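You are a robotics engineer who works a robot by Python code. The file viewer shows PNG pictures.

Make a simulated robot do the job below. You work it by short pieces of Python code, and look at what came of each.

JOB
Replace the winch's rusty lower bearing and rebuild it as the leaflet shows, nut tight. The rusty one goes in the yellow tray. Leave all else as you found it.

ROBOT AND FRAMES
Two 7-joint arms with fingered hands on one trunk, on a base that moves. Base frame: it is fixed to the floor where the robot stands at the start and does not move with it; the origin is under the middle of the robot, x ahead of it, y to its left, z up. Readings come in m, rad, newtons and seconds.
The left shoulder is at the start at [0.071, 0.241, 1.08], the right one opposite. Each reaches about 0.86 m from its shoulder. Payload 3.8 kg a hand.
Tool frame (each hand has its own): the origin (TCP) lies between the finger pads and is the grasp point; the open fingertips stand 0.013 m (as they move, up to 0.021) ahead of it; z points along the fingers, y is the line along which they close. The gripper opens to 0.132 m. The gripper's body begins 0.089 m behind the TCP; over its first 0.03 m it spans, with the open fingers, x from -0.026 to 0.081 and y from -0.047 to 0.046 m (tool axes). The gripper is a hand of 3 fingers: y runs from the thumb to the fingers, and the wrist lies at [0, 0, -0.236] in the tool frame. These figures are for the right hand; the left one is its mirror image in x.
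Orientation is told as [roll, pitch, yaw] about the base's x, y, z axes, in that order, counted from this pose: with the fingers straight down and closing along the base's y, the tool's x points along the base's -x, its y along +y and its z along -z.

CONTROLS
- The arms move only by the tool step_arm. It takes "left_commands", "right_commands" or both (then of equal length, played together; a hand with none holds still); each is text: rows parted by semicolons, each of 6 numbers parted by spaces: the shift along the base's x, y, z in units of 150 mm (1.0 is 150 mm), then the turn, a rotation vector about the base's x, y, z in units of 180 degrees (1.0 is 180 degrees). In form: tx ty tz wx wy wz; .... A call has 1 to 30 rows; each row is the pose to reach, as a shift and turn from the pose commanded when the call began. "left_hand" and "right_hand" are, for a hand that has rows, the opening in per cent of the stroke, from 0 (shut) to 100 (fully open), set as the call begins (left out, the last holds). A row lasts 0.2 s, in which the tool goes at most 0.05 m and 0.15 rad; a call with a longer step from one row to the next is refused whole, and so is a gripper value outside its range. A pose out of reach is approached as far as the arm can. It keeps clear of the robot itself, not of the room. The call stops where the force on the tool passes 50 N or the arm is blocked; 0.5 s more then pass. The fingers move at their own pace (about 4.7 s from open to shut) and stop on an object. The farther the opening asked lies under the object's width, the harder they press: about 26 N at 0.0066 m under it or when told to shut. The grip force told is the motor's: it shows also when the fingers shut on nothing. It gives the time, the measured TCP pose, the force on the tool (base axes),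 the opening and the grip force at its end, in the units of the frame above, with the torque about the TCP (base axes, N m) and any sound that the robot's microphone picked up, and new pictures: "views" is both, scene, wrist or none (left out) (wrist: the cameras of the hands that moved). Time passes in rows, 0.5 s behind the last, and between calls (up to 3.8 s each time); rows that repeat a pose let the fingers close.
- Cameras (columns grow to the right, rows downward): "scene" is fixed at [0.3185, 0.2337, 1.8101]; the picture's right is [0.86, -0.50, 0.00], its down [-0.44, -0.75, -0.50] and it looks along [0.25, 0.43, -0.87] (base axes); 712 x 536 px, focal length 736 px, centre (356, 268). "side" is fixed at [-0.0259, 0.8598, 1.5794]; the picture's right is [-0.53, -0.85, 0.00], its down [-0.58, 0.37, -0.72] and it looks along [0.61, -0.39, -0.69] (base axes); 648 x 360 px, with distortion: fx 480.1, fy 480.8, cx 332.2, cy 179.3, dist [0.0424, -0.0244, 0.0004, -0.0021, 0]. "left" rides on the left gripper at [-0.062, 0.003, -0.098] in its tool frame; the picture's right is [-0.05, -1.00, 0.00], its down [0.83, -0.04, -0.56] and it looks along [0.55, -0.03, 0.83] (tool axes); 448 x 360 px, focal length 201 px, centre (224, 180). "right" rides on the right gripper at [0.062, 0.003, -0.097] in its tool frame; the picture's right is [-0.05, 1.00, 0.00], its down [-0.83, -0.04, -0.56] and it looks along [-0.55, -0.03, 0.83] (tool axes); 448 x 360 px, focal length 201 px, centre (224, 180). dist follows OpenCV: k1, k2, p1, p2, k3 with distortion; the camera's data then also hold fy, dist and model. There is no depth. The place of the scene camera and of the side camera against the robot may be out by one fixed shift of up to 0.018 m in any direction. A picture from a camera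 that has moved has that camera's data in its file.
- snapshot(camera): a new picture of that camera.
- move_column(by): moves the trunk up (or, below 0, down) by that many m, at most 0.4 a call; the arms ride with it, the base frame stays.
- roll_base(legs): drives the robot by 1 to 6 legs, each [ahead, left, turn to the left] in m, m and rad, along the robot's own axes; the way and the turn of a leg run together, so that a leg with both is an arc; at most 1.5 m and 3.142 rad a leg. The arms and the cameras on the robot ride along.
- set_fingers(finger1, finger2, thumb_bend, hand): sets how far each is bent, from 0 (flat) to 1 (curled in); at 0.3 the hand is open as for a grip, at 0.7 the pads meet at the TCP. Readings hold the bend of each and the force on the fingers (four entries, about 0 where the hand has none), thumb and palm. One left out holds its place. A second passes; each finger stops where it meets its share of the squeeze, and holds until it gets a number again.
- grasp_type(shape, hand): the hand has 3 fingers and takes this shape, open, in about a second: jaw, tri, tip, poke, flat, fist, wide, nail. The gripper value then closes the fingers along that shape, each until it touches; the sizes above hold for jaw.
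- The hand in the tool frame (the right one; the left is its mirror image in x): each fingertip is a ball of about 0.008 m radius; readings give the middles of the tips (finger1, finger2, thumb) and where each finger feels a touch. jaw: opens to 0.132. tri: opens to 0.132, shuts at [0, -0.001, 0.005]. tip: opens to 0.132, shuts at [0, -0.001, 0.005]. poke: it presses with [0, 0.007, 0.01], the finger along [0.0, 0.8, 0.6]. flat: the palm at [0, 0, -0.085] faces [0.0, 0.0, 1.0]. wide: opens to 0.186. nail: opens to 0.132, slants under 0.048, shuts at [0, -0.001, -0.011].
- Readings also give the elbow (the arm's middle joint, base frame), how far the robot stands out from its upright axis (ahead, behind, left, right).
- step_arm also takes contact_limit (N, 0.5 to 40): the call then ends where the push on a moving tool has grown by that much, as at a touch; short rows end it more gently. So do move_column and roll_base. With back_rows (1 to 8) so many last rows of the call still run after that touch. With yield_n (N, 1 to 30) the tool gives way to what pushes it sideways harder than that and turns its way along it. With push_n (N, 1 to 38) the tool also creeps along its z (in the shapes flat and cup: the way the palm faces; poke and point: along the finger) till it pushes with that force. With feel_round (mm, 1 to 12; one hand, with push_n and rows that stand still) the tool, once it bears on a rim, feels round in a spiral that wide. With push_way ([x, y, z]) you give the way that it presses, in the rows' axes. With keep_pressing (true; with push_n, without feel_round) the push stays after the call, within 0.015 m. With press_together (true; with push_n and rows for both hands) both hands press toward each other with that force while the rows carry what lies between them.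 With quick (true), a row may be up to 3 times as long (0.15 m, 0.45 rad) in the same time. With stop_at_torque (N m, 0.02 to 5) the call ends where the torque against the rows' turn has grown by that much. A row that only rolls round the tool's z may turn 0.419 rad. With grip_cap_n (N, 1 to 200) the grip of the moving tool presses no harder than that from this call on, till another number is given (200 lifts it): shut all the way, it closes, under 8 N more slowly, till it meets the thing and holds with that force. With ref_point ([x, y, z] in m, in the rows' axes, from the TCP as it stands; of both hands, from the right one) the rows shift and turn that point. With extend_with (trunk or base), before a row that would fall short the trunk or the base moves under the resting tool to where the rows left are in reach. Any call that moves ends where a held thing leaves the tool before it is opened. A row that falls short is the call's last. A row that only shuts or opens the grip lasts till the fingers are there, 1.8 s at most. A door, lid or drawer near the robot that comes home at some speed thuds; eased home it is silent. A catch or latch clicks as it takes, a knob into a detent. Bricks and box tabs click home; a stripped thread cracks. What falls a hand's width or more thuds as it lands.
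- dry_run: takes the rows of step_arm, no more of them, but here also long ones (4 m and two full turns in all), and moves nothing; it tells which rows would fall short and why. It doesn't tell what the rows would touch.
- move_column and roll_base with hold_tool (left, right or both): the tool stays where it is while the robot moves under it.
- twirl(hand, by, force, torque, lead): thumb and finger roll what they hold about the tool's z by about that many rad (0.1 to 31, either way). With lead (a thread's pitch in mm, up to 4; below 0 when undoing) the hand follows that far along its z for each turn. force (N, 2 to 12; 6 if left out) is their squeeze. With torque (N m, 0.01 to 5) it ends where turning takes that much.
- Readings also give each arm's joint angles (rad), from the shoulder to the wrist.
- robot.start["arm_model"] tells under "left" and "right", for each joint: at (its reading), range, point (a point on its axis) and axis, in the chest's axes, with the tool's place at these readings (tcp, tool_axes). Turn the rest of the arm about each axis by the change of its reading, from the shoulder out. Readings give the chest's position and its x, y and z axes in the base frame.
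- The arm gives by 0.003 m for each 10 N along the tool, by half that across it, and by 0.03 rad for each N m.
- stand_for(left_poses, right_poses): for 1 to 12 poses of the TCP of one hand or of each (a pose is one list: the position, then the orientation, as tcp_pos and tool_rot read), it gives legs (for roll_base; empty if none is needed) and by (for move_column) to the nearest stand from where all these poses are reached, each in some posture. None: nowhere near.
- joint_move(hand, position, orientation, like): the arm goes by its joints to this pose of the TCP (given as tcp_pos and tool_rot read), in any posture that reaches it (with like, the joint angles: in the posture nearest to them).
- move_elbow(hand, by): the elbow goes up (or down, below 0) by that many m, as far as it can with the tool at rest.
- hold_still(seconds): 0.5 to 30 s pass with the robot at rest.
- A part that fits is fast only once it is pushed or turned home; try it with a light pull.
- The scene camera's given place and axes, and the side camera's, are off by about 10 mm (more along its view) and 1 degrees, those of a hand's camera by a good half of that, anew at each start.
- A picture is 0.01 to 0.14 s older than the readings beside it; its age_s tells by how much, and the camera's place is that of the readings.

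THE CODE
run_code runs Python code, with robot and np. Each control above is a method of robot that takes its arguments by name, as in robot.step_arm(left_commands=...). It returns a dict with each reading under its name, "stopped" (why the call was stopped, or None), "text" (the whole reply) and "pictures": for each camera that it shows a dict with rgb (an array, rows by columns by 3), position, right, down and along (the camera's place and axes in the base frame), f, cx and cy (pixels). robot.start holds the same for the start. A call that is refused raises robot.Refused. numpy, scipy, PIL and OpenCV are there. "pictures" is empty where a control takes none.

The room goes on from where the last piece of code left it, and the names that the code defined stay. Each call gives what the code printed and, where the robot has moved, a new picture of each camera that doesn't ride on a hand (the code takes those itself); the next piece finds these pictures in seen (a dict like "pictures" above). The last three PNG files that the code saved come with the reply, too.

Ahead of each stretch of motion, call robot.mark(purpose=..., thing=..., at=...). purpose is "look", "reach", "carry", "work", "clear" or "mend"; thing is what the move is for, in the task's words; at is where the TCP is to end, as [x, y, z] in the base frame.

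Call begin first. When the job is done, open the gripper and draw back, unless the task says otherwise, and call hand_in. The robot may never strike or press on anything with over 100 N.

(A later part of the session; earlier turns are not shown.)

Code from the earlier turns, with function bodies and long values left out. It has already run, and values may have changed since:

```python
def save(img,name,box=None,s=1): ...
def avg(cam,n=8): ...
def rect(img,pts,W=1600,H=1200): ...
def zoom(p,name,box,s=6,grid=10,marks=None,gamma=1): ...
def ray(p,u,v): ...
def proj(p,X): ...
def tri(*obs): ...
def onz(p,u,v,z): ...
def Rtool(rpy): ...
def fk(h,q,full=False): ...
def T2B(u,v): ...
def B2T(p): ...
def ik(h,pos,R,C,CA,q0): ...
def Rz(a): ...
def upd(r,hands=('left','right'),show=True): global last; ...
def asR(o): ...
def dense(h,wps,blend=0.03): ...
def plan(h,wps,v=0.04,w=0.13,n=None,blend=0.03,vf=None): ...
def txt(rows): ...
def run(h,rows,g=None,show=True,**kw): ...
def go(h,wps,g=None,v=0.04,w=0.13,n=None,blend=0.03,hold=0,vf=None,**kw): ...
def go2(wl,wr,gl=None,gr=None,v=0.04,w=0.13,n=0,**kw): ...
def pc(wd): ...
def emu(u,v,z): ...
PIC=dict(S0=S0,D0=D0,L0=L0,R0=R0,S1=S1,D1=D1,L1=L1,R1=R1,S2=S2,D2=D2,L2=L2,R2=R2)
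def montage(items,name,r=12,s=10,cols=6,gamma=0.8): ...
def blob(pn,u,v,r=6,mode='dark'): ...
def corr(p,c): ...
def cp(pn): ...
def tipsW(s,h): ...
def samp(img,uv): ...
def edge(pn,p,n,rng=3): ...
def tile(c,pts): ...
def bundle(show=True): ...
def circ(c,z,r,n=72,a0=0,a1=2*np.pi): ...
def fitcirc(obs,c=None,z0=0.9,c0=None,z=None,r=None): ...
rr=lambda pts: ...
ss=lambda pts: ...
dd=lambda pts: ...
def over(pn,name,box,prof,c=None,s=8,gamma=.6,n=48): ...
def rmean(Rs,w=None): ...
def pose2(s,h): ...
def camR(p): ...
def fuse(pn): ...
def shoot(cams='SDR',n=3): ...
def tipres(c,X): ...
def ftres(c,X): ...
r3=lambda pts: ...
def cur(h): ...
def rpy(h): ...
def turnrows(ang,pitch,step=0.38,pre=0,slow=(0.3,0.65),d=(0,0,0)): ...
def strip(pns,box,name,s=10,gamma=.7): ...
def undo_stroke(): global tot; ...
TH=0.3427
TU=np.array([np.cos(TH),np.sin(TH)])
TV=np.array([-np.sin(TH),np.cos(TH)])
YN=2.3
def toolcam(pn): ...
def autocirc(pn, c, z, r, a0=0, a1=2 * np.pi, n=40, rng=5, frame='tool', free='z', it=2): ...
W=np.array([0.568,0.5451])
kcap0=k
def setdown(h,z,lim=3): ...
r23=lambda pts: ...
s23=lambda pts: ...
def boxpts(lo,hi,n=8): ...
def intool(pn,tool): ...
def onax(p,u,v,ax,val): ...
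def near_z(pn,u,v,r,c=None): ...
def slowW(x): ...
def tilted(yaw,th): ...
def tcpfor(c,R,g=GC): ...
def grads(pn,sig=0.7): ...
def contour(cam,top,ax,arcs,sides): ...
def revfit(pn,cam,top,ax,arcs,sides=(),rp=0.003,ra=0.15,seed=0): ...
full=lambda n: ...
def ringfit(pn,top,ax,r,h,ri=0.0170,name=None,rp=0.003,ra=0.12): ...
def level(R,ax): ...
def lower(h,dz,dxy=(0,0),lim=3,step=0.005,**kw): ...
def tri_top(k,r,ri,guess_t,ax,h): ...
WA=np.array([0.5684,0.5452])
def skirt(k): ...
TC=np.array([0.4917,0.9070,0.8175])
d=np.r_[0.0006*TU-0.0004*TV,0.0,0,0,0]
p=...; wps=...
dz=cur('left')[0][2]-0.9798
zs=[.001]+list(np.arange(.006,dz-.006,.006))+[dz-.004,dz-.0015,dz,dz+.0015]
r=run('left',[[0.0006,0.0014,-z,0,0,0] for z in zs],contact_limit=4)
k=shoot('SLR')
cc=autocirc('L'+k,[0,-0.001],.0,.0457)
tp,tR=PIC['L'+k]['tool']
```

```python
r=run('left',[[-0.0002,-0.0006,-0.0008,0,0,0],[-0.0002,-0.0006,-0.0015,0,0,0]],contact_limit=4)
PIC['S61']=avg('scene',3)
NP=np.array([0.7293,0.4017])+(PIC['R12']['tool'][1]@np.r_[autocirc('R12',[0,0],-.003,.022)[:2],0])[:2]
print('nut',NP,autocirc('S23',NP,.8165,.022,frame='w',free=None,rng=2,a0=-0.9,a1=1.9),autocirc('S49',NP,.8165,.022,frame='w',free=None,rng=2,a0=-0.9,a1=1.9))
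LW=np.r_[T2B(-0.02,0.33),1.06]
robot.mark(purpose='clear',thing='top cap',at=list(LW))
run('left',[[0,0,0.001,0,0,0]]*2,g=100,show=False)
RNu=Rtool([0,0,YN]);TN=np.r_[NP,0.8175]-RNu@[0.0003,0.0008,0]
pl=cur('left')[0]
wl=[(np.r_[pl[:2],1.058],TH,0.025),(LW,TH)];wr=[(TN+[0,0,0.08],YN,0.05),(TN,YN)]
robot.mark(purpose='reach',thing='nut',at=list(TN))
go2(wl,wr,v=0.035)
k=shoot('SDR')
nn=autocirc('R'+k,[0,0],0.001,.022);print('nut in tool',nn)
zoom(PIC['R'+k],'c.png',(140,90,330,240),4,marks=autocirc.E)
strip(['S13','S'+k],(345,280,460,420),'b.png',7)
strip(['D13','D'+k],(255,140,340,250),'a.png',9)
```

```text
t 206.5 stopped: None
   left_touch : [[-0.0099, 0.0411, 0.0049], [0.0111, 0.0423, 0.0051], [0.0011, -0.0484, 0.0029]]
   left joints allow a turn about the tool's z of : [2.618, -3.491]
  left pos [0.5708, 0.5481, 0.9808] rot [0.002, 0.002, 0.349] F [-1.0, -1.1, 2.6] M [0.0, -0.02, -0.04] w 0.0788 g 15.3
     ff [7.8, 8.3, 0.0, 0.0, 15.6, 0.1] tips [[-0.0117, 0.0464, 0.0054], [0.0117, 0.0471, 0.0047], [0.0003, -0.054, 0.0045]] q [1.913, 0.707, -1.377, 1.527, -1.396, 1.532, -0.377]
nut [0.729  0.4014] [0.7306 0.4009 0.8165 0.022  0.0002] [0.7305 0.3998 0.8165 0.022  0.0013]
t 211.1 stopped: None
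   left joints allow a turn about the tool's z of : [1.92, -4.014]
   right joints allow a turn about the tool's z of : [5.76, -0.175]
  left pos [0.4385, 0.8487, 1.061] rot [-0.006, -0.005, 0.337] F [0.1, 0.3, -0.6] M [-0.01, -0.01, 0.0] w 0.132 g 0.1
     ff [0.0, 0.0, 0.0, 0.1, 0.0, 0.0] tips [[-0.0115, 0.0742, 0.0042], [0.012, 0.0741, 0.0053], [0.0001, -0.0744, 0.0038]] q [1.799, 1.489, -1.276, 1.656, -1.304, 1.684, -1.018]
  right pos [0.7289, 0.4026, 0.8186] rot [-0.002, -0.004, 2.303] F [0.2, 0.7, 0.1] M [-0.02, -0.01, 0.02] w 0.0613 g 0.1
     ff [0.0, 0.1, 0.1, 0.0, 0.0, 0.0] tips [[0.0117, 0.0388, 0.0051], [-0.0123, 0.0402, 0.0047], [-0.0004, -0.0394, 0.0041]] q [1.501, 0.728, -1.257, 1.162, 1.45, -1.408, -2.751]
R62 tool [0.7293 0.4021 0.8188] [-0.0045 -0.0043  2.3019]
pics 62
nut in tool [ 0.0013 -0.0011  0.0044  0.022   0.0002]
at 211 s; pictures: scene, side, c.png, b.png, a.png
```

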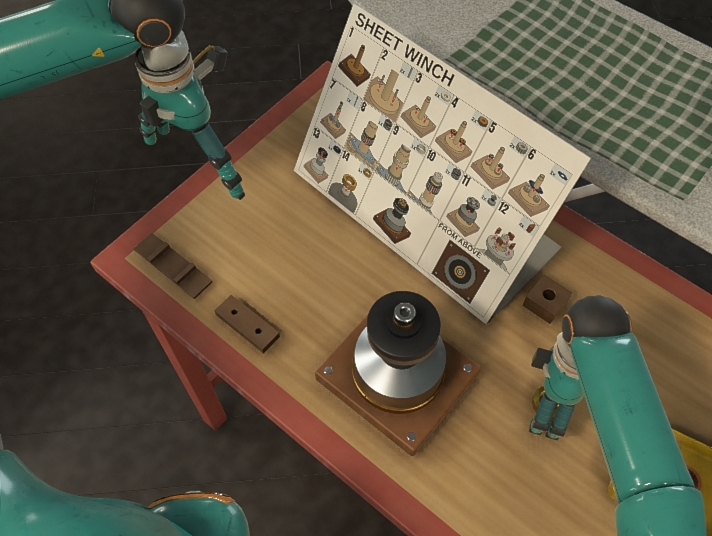

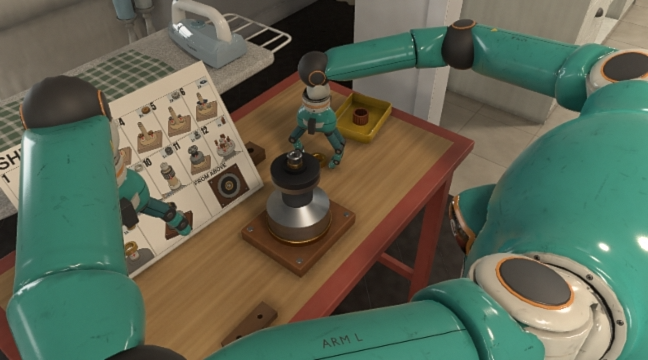

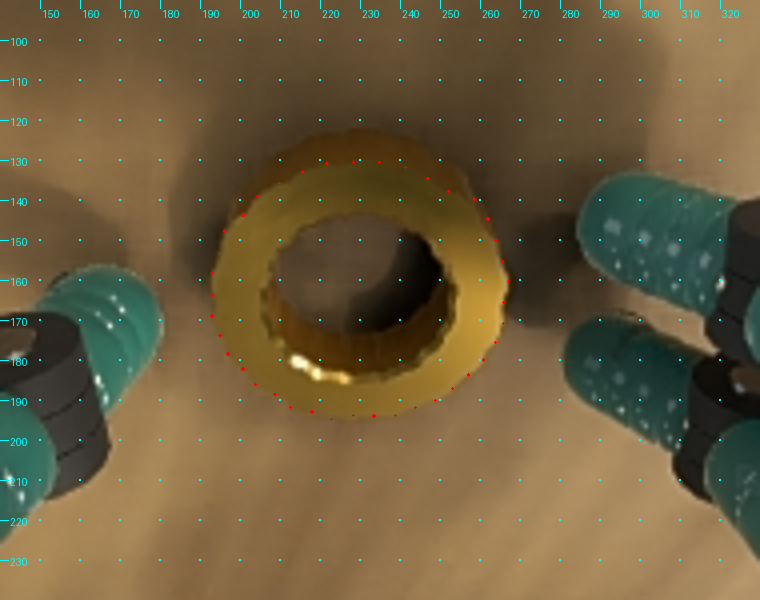

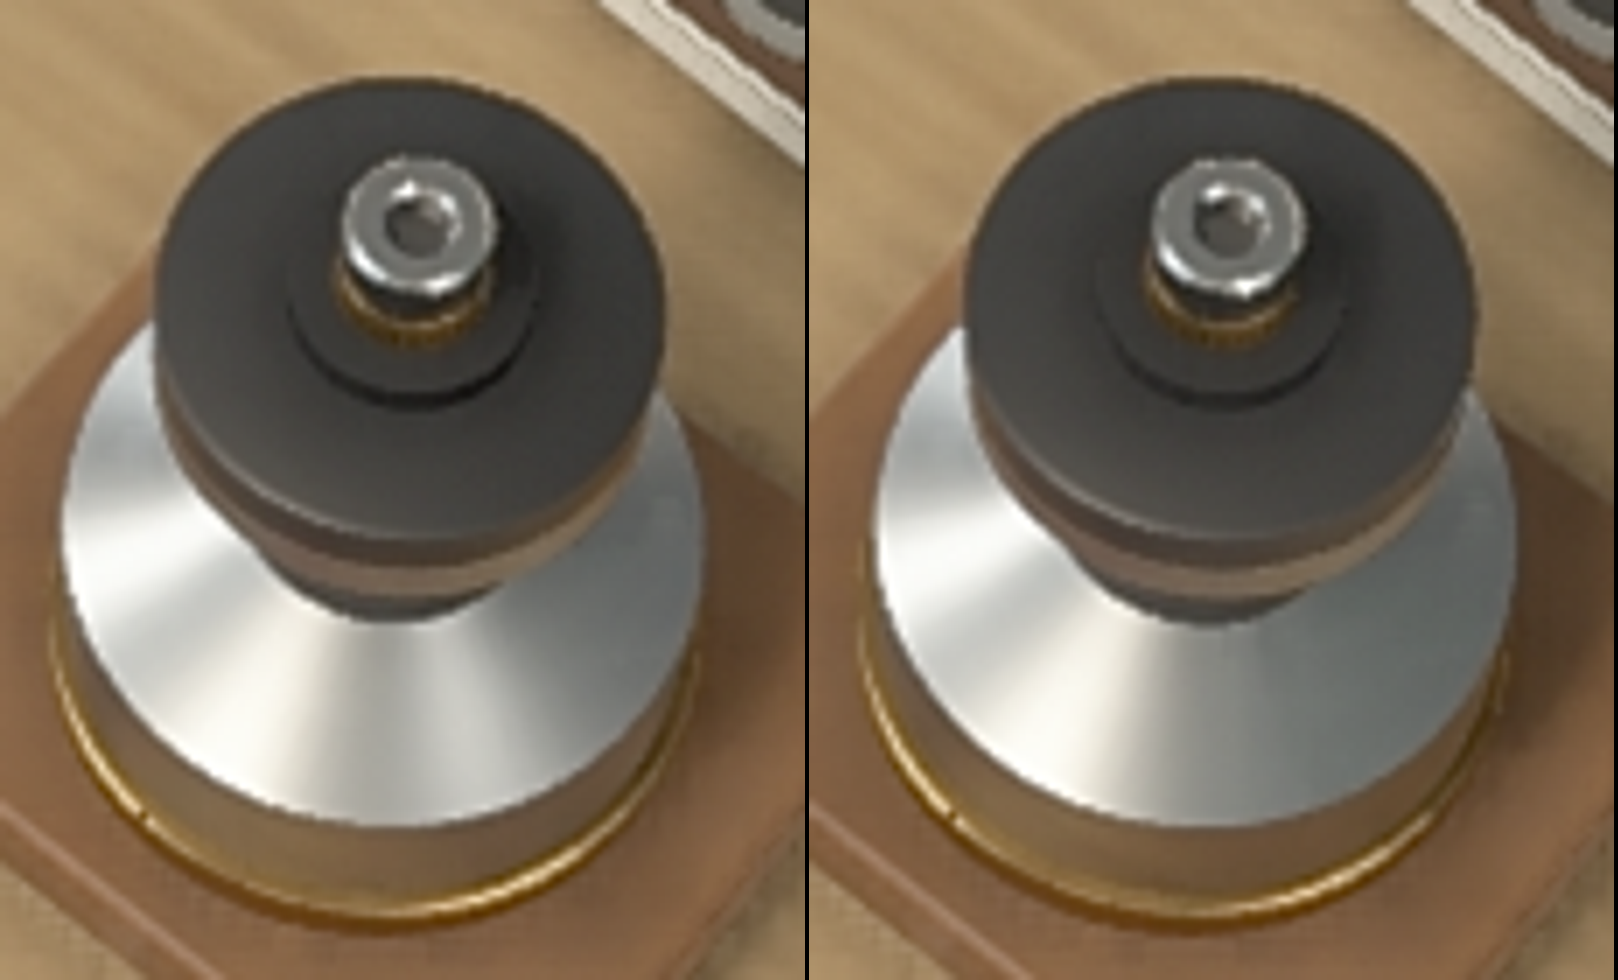

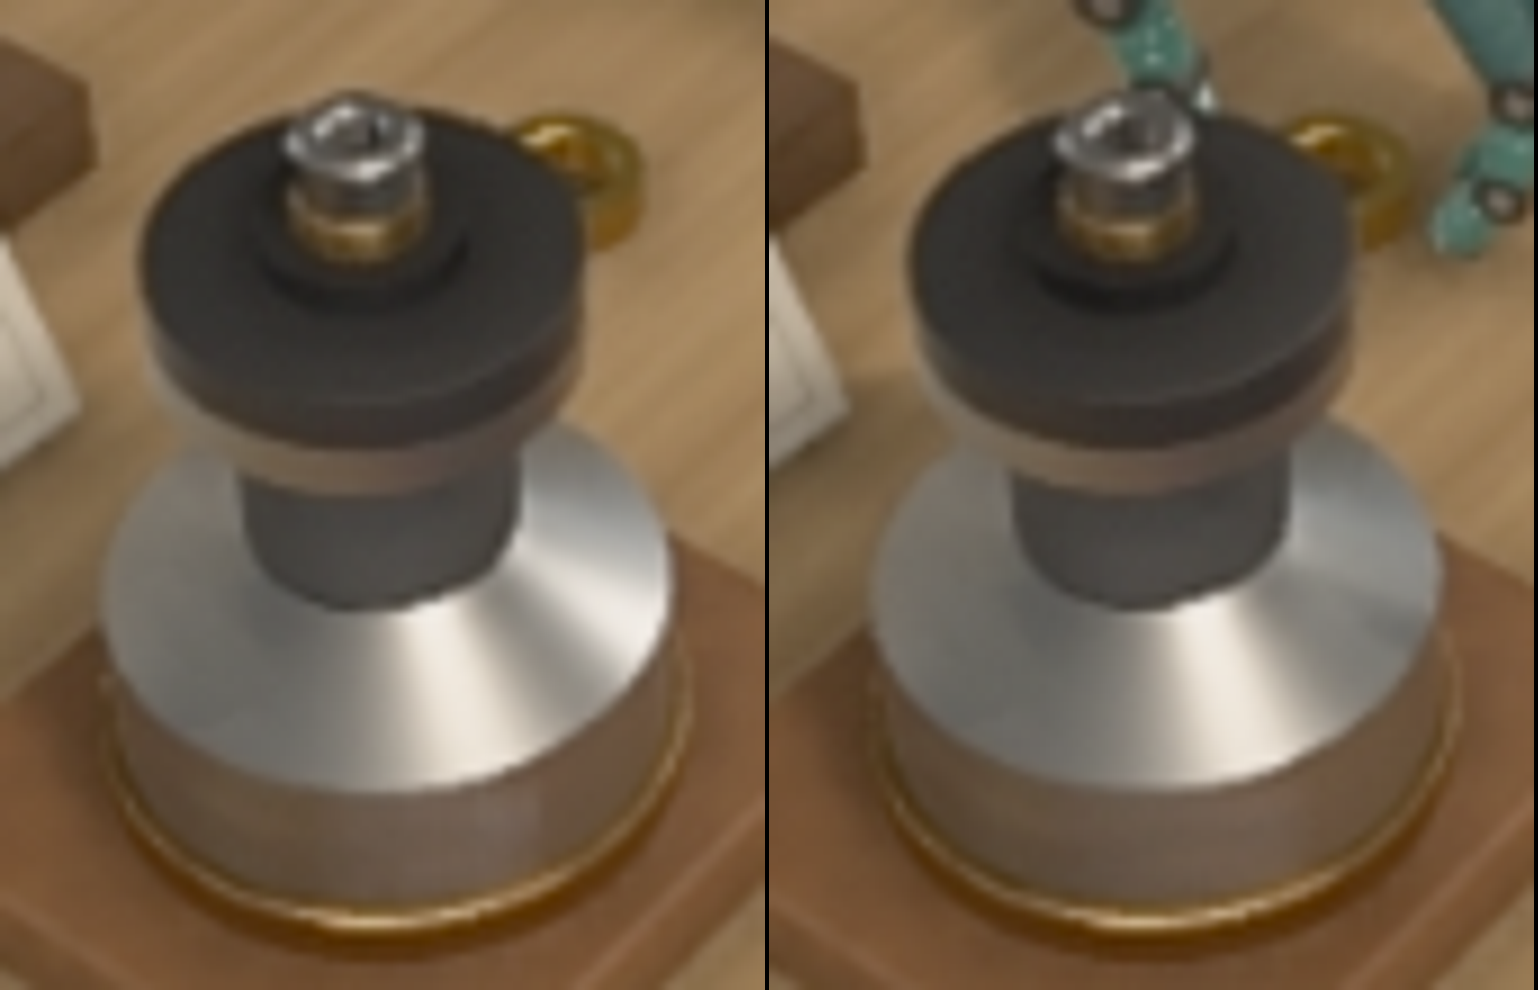

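```python
R=cur('right')[1];d=np.r_[R@[0.0003,-0.0014,0.0037],0,0,0]
r=run('right',[d*.6]+[d]*6,g=0,grip_cap_n=20)
print(r.get('right_touch'))
k=shoot('R');knu0=k
nn=autocirc('R'+k,[0,0],-0.001,.022);print('nut in tool',nn)
if 0.03<r['right_width']<0.042:
    YS=2.93;RS=Rtool([0,0,YS]);T=np.r_[WA,1.032]-RS@np.r_[nn[:2],0]
    robot.mark(purpose='carry',thing='nut',at=[*T[:2],1.008])
    p=cur('right')[0];u=(T-p)[:2]/np.linalg.norm((T-p)[:2]);T[:2]-=0.0007*u
    wps=[(p+[0,0,0.08],YN,0.04),(np.r_[(T+(p-T)*0.6)[:2],1.052],2.55,0.06),(T+[0,0,0.018],YS,0.012),(T,YS)]
    rows=plan('right',wps,vf=slowW)
    t=robot.dry_run(right_commands=txt(rows))['text'];print(t)
    if 'every row' in t:
        run('right',rows)
        k=shoot('SDR');knu1=k
        nn=autocirc('R'+k,[0,0],-0.001,.022);tp,tR=PIC['R'+k]['tool'];print('nut in tool',nn,tp+tR@nn[:3])
        for kk in ['11',k]: print('cap seen',autocirc('R'+kk,W,.980,.0457,a0=YS+np.pi-1.5,a1=YS+np.pi+1.5,frame='w',free=None,rng=2))
        strip(['R11','R'+k],(160,70,305,210),'b.png',5)
        strip(['D11','D'+k],(272,125,318,185),'a.png',12)
```

```text
t 213.4 stopped: None
   left_mean force : [-0.09, 0.22, -0.04]
   right_mean force : [-0.37, -0.62, 1.91]
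   right_touch : [[0.0099, 0.0234, 0.0072], [-0.009, 0.0223, 0.0065], [0.0007, -0.0193, 0.0043]]
   right joints allow a turn about the tool's z of : [5.76, -0.175]
  right pos [0.7313, 0.4036, 0.8148] rot [-0.001, -0.004, 2.303] F [-0.9, -1.9, 2.6] M [-0.1, 0.08, 0.01] w 0.036 g 20.0
     ff [11.8, 9.6, 0.0, 0.0, 17.6, 0.0] tips [[0.0115, 0.0268, 0.0051], [-0.0121, 0.0273, 0.0042], [-0.0003, -0.0251, 0.0039]] q [1.499, 0.71, -1.258, 1.129, 1.449, -1.405, -2.766]
[[0.0099, 0.0234, 0.0072], [-0.009, 0.0223, 0.0065], [0.0007, -0.0193, 0.0043]]
R63 tool [0.7316 0.403  0.8145] [-0.0005 -0.004   2.3022]
pics 63
nut in tool [-0.0001  0.0024  0.0008  0.022   0.0002]
every row is in reach
right fingertips at the last pose, as now bent (base frame): [[0.576, 0.519, 1.026], [0.552, 0.524, 1.026], [0.575, 0.572, 1.027]]
t 216.4 stopped: None
   right_touch : [[0.01, 0.0218, 0.0058], [-0.0096, 0.022, 0.0046], [-0.0003, -0.0188, 0.0047]]
   right joints allow a turn about the tool's z of : [5.934, 0.0]
  right pos [0.5702, 0.5484, 1.0315] rot [-0.003, 0.006, 2.931] F [-0.4, 0.0, -1.0] M [-0.02, -0.03, 0.0] w 0.0358 g 20.0
     ff [9.7, 8.9, 0.0, 0.0, 18.1, 0.0] tips [[0.0115, 0.0268, 0.0051], [-0.0121, 0.0273, 0.0042], [-0.0003, -0.0251, 0.0039]] q [1.909, 0.513, -1.157, 1.347, 1.655, -1.735, -2.869]
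R64 tool [0.5704 0.5483 1.0317] [-0.004   0.0059  2.9308]
pics 64
nut in tool [ 0.0008  0.0023 -0.0005  0.022   0.0002] [0.5707 0.5459 1.0322]
cap seen [0.568  0.545  0.98   0.0457 0.0001]
cap seen [0.5693 0.545  0.98   0.0457 0.0001]
at 216 s; pictures: scene, side, b.png, a.png
```

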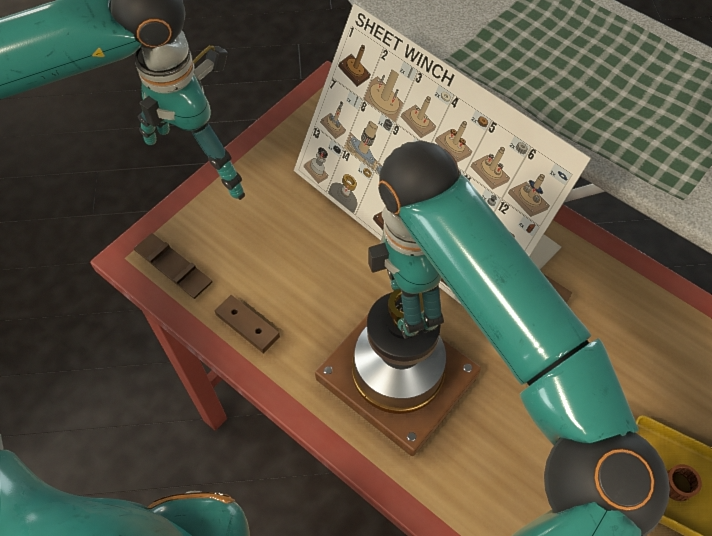

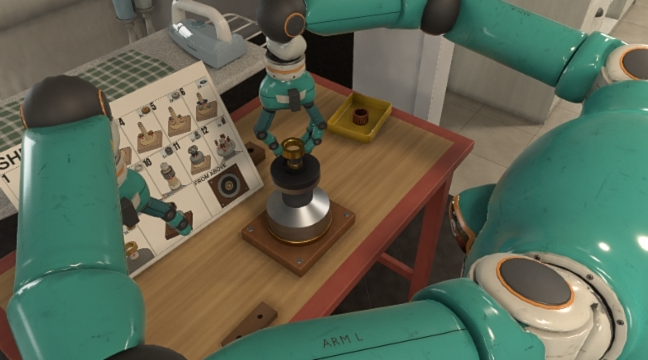

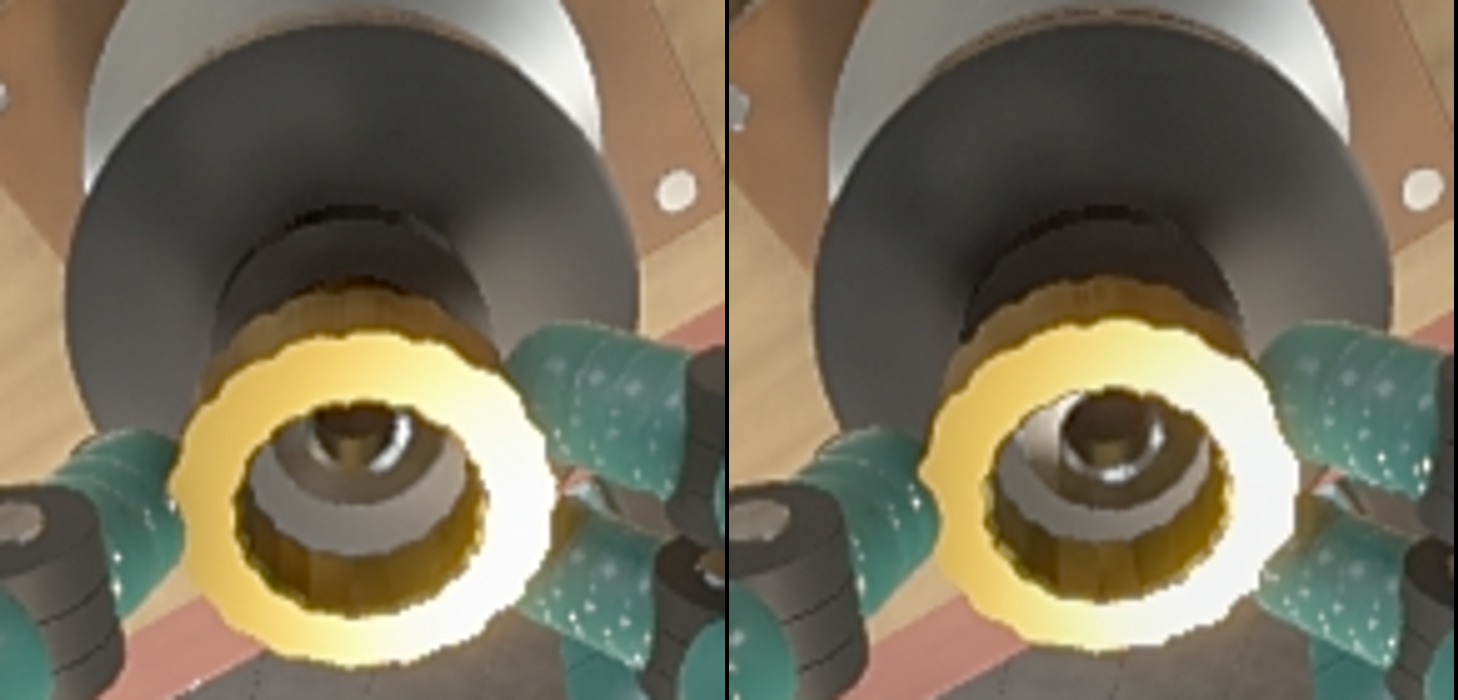

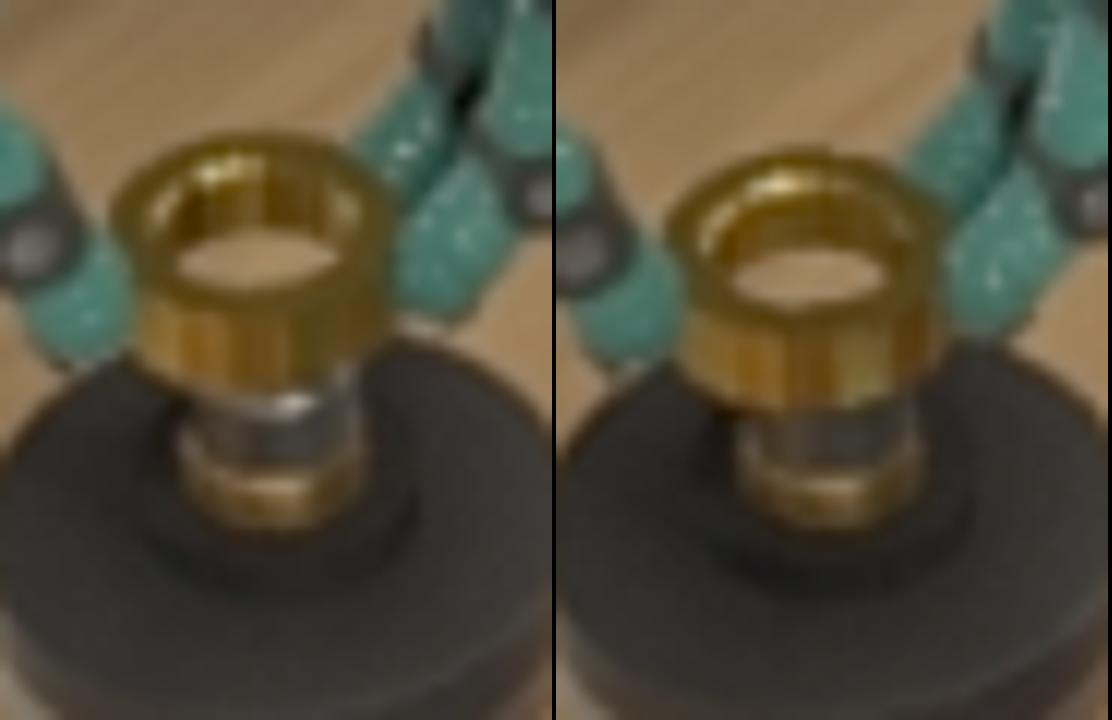

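```python
zs=[.001,.005,.01,.015,.019,.0215,.023,.0245]
r=run('right',[[-0.0012,-0.0007,-z,0,0,0] for z in zs],contact_limit=3.5)
k=shoot('DR');knu2=k
nn=autocirc('R'+k,[0,0.002],-0.001,.022);tp,tR=PIC['R'+k]['tool'];print('nut in tool',nn,tp+tR@nn[:3])
strip(['R9','R10','R'+k],(190,115,280,210),'b.png',6)
strip(['D9','D10','D'+k],(272,135,318,185),'a.png',11)
```

```text
t 218.3 stopped: None
   right_touch : [[0.0099, 0.0218, 0.0048], [-0.0091, 0.0222, 0.005], [0.0003, -0.0187, 0.0045]]
   right joints allow a turn about the tool's z of : [5.934, 0.0]
  right pos [0.569, 0.5479, 1.0087] rot [-0.002, 0.006, 2.931] F [0.0, -0.4, 2.1] M [-0.08, -0.02, -0.02] w 0.0358 g 20.5
     ff [10.3, 9.8, 0.0, 0.0, 19.2, 0.1] tips [[0.0115, 0.0268, 0.0051], [-0.0121, 0.0273, 0.0042], [-0.0003, -0.0251, 0.0039]] q [1.869, 0.51, -1.171, 1.374, 1.627, -1.705, -2.855]
R65 tool [0.5686 0.5478 1.0083] [-0.0027  0.0064  2.9302]
pics 65
nut in tool [ 0.0009  0.002  -0.0011  0.022   0.0002] [0.5691 0.5456 1.0095]
at 218 s; pictures: scene, side, b.png, a.png
```

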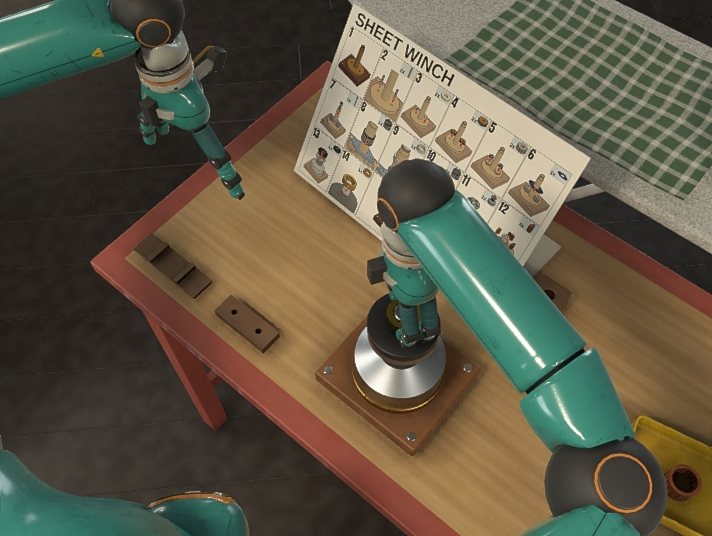

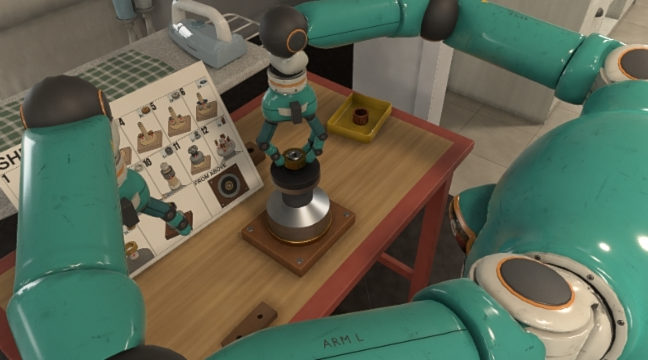

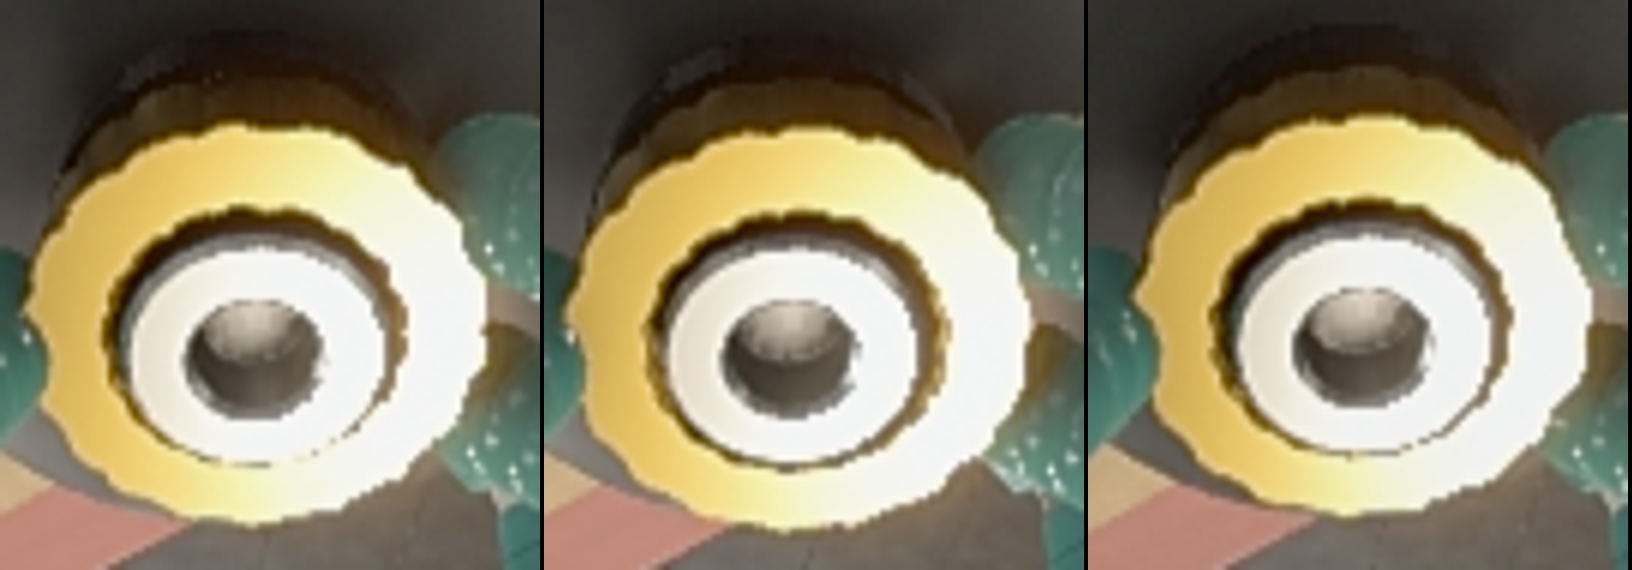

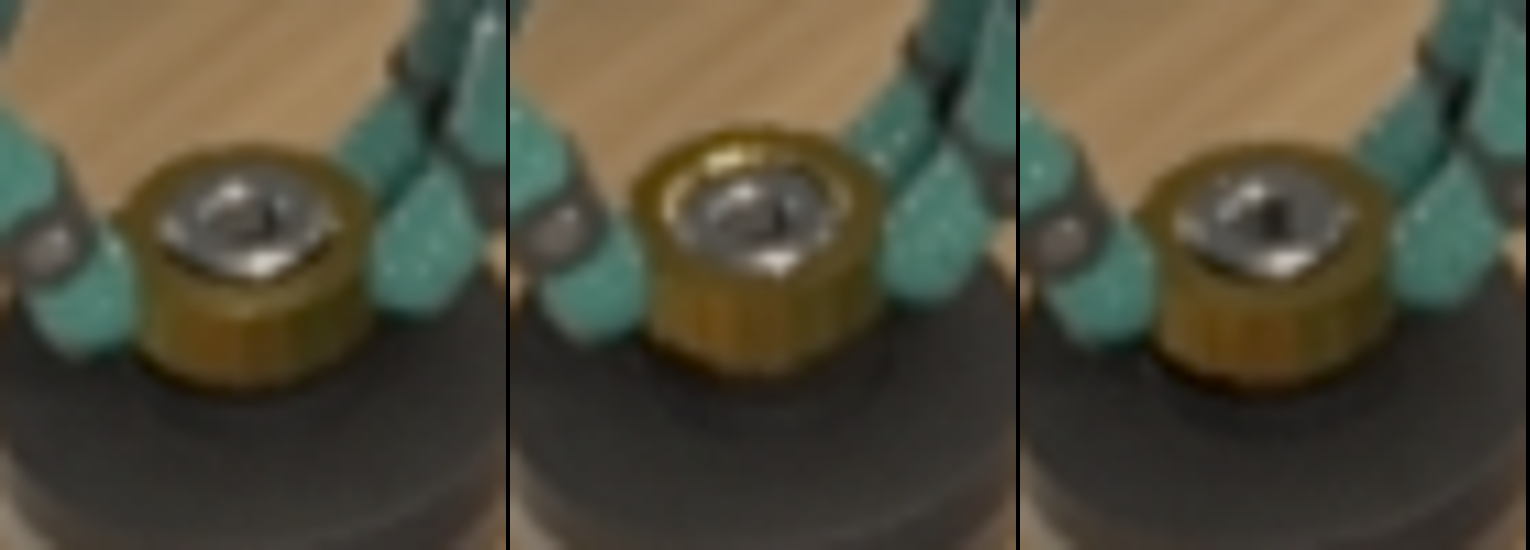

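```python
def screwrows(ang,off,**kw):
    rows=np.array(turnrows(ang,0.0015,**kw));o=cur('right')[1]@np.r_[off,0]
    for x in rows: x[:2]+=(o-Rz(x[5])@o)[:2]
    return rows
robot.mark(purpose='work',thing='nut',at=[*W,1.0068])
try:
    r=run('right',screwrows(-5.75,[0.0005,0.0018],step=.38,slow=(.3,.5,.75)),stop_at_torque=0.35)
except robot.Refused as e:
    print('refused',e)
k=shoot('DR');knu3=k
nn=autocirc('R'+k,[0,0.002],-0.001,.022);tp,tR=PIC['R'+k]['tool'];print('nut in tool',nn,tp+tR@nn[:3])
strip(['R8','R'+knu2,'R'+k],(190,115,280,210),'b.png',6)
strip(['D8','D'+knu2,'D'+k],(272,135,318,185),'a.png',11)
```

```text
t 222.3 stopped: None
   right_touch : [[0.0101, 0.0226, 0.0049], [-0.0088, 0.0215, 0.0052], [-0.0006, -0.0189, 0.0045]]
   right joints allow a turn about the tool's z of : [0.175, -5.76]
  right pos [0.5681, 0.548, 1.0061] rot [-0.001, 0.007, -2.822] F [0.9, -0.3, 2.2] M [-0.04, -0.06, 0.07] w 0.0361 g 20.5
     ff [11.2, 10.4, 0.1, 0.0, 19.8, 0.1] tips [[0.0115, 0.0268, 0.0051], [-0.0127, 0.0263, 0.0052], [-0.0003, -0.0251, 0.0039]] q [2.005, 0.555, -1.388, 1.388, 1.794, -1.55, 2.883]
R66 tool [0.5671 0.5476 1.0059] [ 0.0007  0.0074 -2.8219]
pics 66
nut in tool [ 0.0009  0.0019 -0.0014  0.022   0.0002] [0.5685 0.546  1.0073]
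at 222 s; pictures: scene, side, b.png, a.png
```

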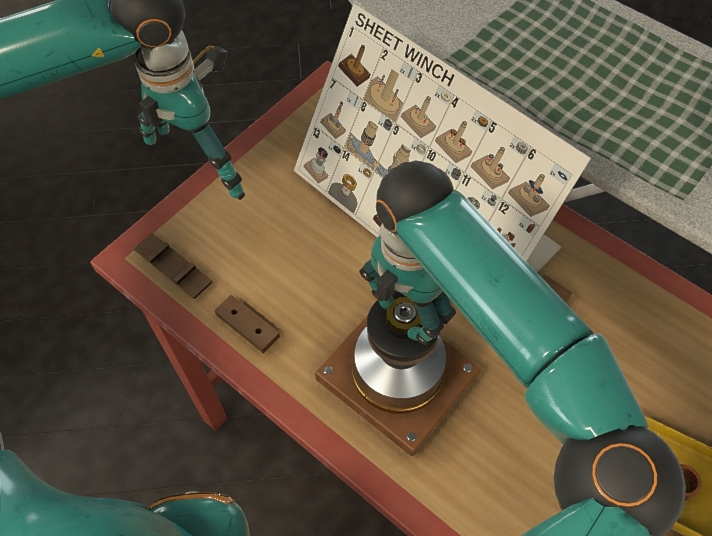

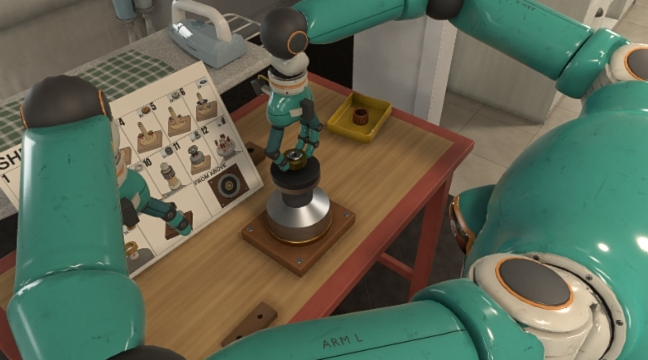

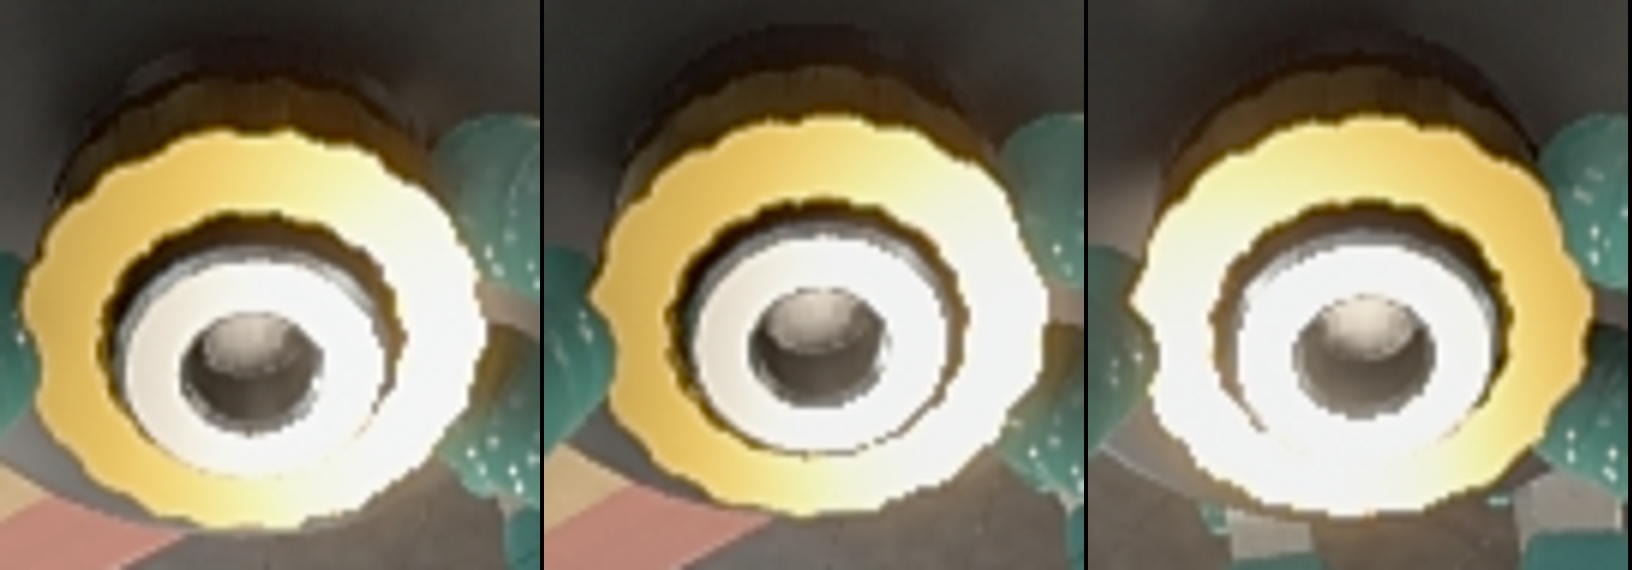

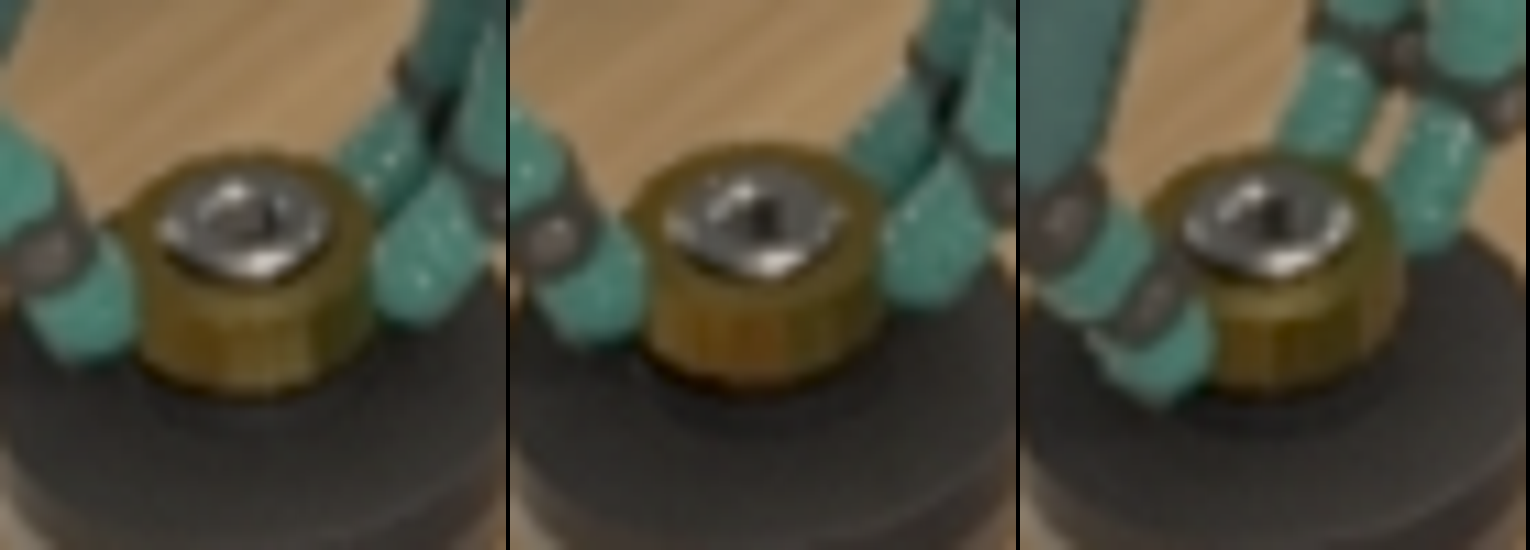

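```python
turned=5.75
def do_stroke(d=(0,0,0),ang=5.75):
    global turned
    r=run('right',turnrows(5.75,0,step=.41,pre=1,slow=(.4,),d=d),g=pc(0.052),show=False)
    r=run('right',[np.zeros(6)],g=0,grip_cap_n=200,show=False);y0=rpy('right')[2];print('grip at',cur('right')[0],y0,r['right_contact_force'],r['right_grip_force'])
    r=run('right',turnrows(-ang,0.0015,step=.41,slow=(.4,)),stop_at_torque=0.3)
    turned+=(y0-rpy('right')[2])%(2*np.pi)
    k=shoot('DR');nn=autocirc('R'+k,[0,0.001],-0.003,.022);tp,tR=PIC['R'+k]['tool'];print('turned',turned,'nut in tool',nn,tp+tR@nn[:3])
    return r,k
robot.mark(purpose='work',thing='nut',at=[*W,1.001])
r,k=do_stroke((0.0009,-0.0018,-0.0008))
for i in range(2):
    if r['stopped'] is None and np.linalg.norm(r['right_contact_force'])<7: r,k=do_stroke()
strip(['R4','R'+knu3,'R'+k],(190,115,280,210),'b.png',6)
strip(['D4','D'+knu3,'D'+k],(272,135,318,185),'a.png',11)
```

```text
grip at [0.5685 0.5457 1.0026] 2.929097408028716 [0.2, 1.6, -0.5] 25.7
t 232.2 stopped: None
   right_touch : [[0.0084, 0.0194, 0.0036], [-0.0096, 0.0203, 0.0052], [0.0005, -0.0201, 0.003]]
   right joints allow a turn about the tool's z of : [0.175, -5.76]
  right pos [0.5672, 0.5462, 1.0004] rot [0.003, 0.004, -2.824] F [-1.3, 1.1, 0.0] M [-0.04, 0.05, 0.02] w 0.0379 g 26.5
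     ff [11.3, 12.0, 0.0, 0.0, 23.3, 0.0] tips [[0.0124, 0.0253, 0.003], [-0.0117, 0.0247, 0.005], [-0.0008, -0.0274, 0.0028]] q [1.984, 0.552, -1.377, 1.386, 1.778, -1.555, 2.882]
R67 tool [0.5678 0.546  1.0012] [ 0.0027  0.0041 -2.8239]
pics 67
turned 11.502973071619323 nut in tool [ 0.0003  0.0001 -0.005   0.022   0.0002] [0.5681 0.5459 1.0062]
grip at [0.5682 0.5453 1.0024] 2.928772938425768 [1.9, 1.8, 0.7] 26.1
t 242.4 stopped: None
   right_touch : [[0.009, 0.0197, 0.0052], [-0.0089, 0.02, 0.0048], [-0.0009, -0.0228, 0.0046]]
   right joints allow a turn about the tool's z of : [0.175, -5.76]
  right pos [0.569, 0.5447, 1.0] rot [0.0, 0.003, -2.823] F [-0.5, -0.1, 0.3] M [0.0, 0.01, 0.06] w 0.0365 g 20.8
     ff [9.6, 8.8, 0.1, 0.1, 17.2, 0.0] tips [[0.0124, 0.0252, 0.0059], [-0.0121, 0.0248, 0.0059], [0.0006, -0.0273, 0.0047]] q [1.995, 0.559, -1.389, 1.391, 1.789, -1.545, 2.882]
R68 tool [0.5685 0.5453 1.0008] [ 0.0009  0.0035 -2.824 ]
pics 68
turned 17.255761943908286 nut in tool [ 0.0001 -0.0001 -0.0042  0.022   0.0002] [0.5685 0.5455 1.005 ]
grip at [0.5683 0.5458 1.0018] 2.9311460263259037 [-0.4, 0.4, -0.1] 25.6
t 252.0 stopped: None
   right_touch : [[0.0088, 0.0198, 0.0046], [-0.0095, 0.0197, 0.005], [0.0004, -0.0209, 0.0042]]
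   right joints allow a turn about the tool's z of : [0.175, -5.76]
  right pos [0.5679, 0.5461, 1.0001] rot [0.0, 0.005, -2.822] F [-1.6, 2.6, -0.2] M [-0.05, -0.07, 0.05] w 0.0357 g 25.4
     ff [11.8, 12.0, 0.0, 0.0, 25.8, 0.0] tips [[0.0123, 0.0253, 0.0051], [-0.0123, 0.0254, 0.0046], [0.0003, -0.0262, 0.0037]] q [1.981, 0.555, -1.375, 1.395, 1.775, -1.552, 2.885]
R69 tool [0.5675 0.5458 1.0002] [-0.0003  0.0042 -2.8215]
pics 69
turned 23.008434840957683 nut in tool [ 0.0005  0.0005 -0.0036  0.022   0.0002] [0.5681 0.5456 1.0038]
at 252 s; pictures: scene, side, b.png, a.png
```

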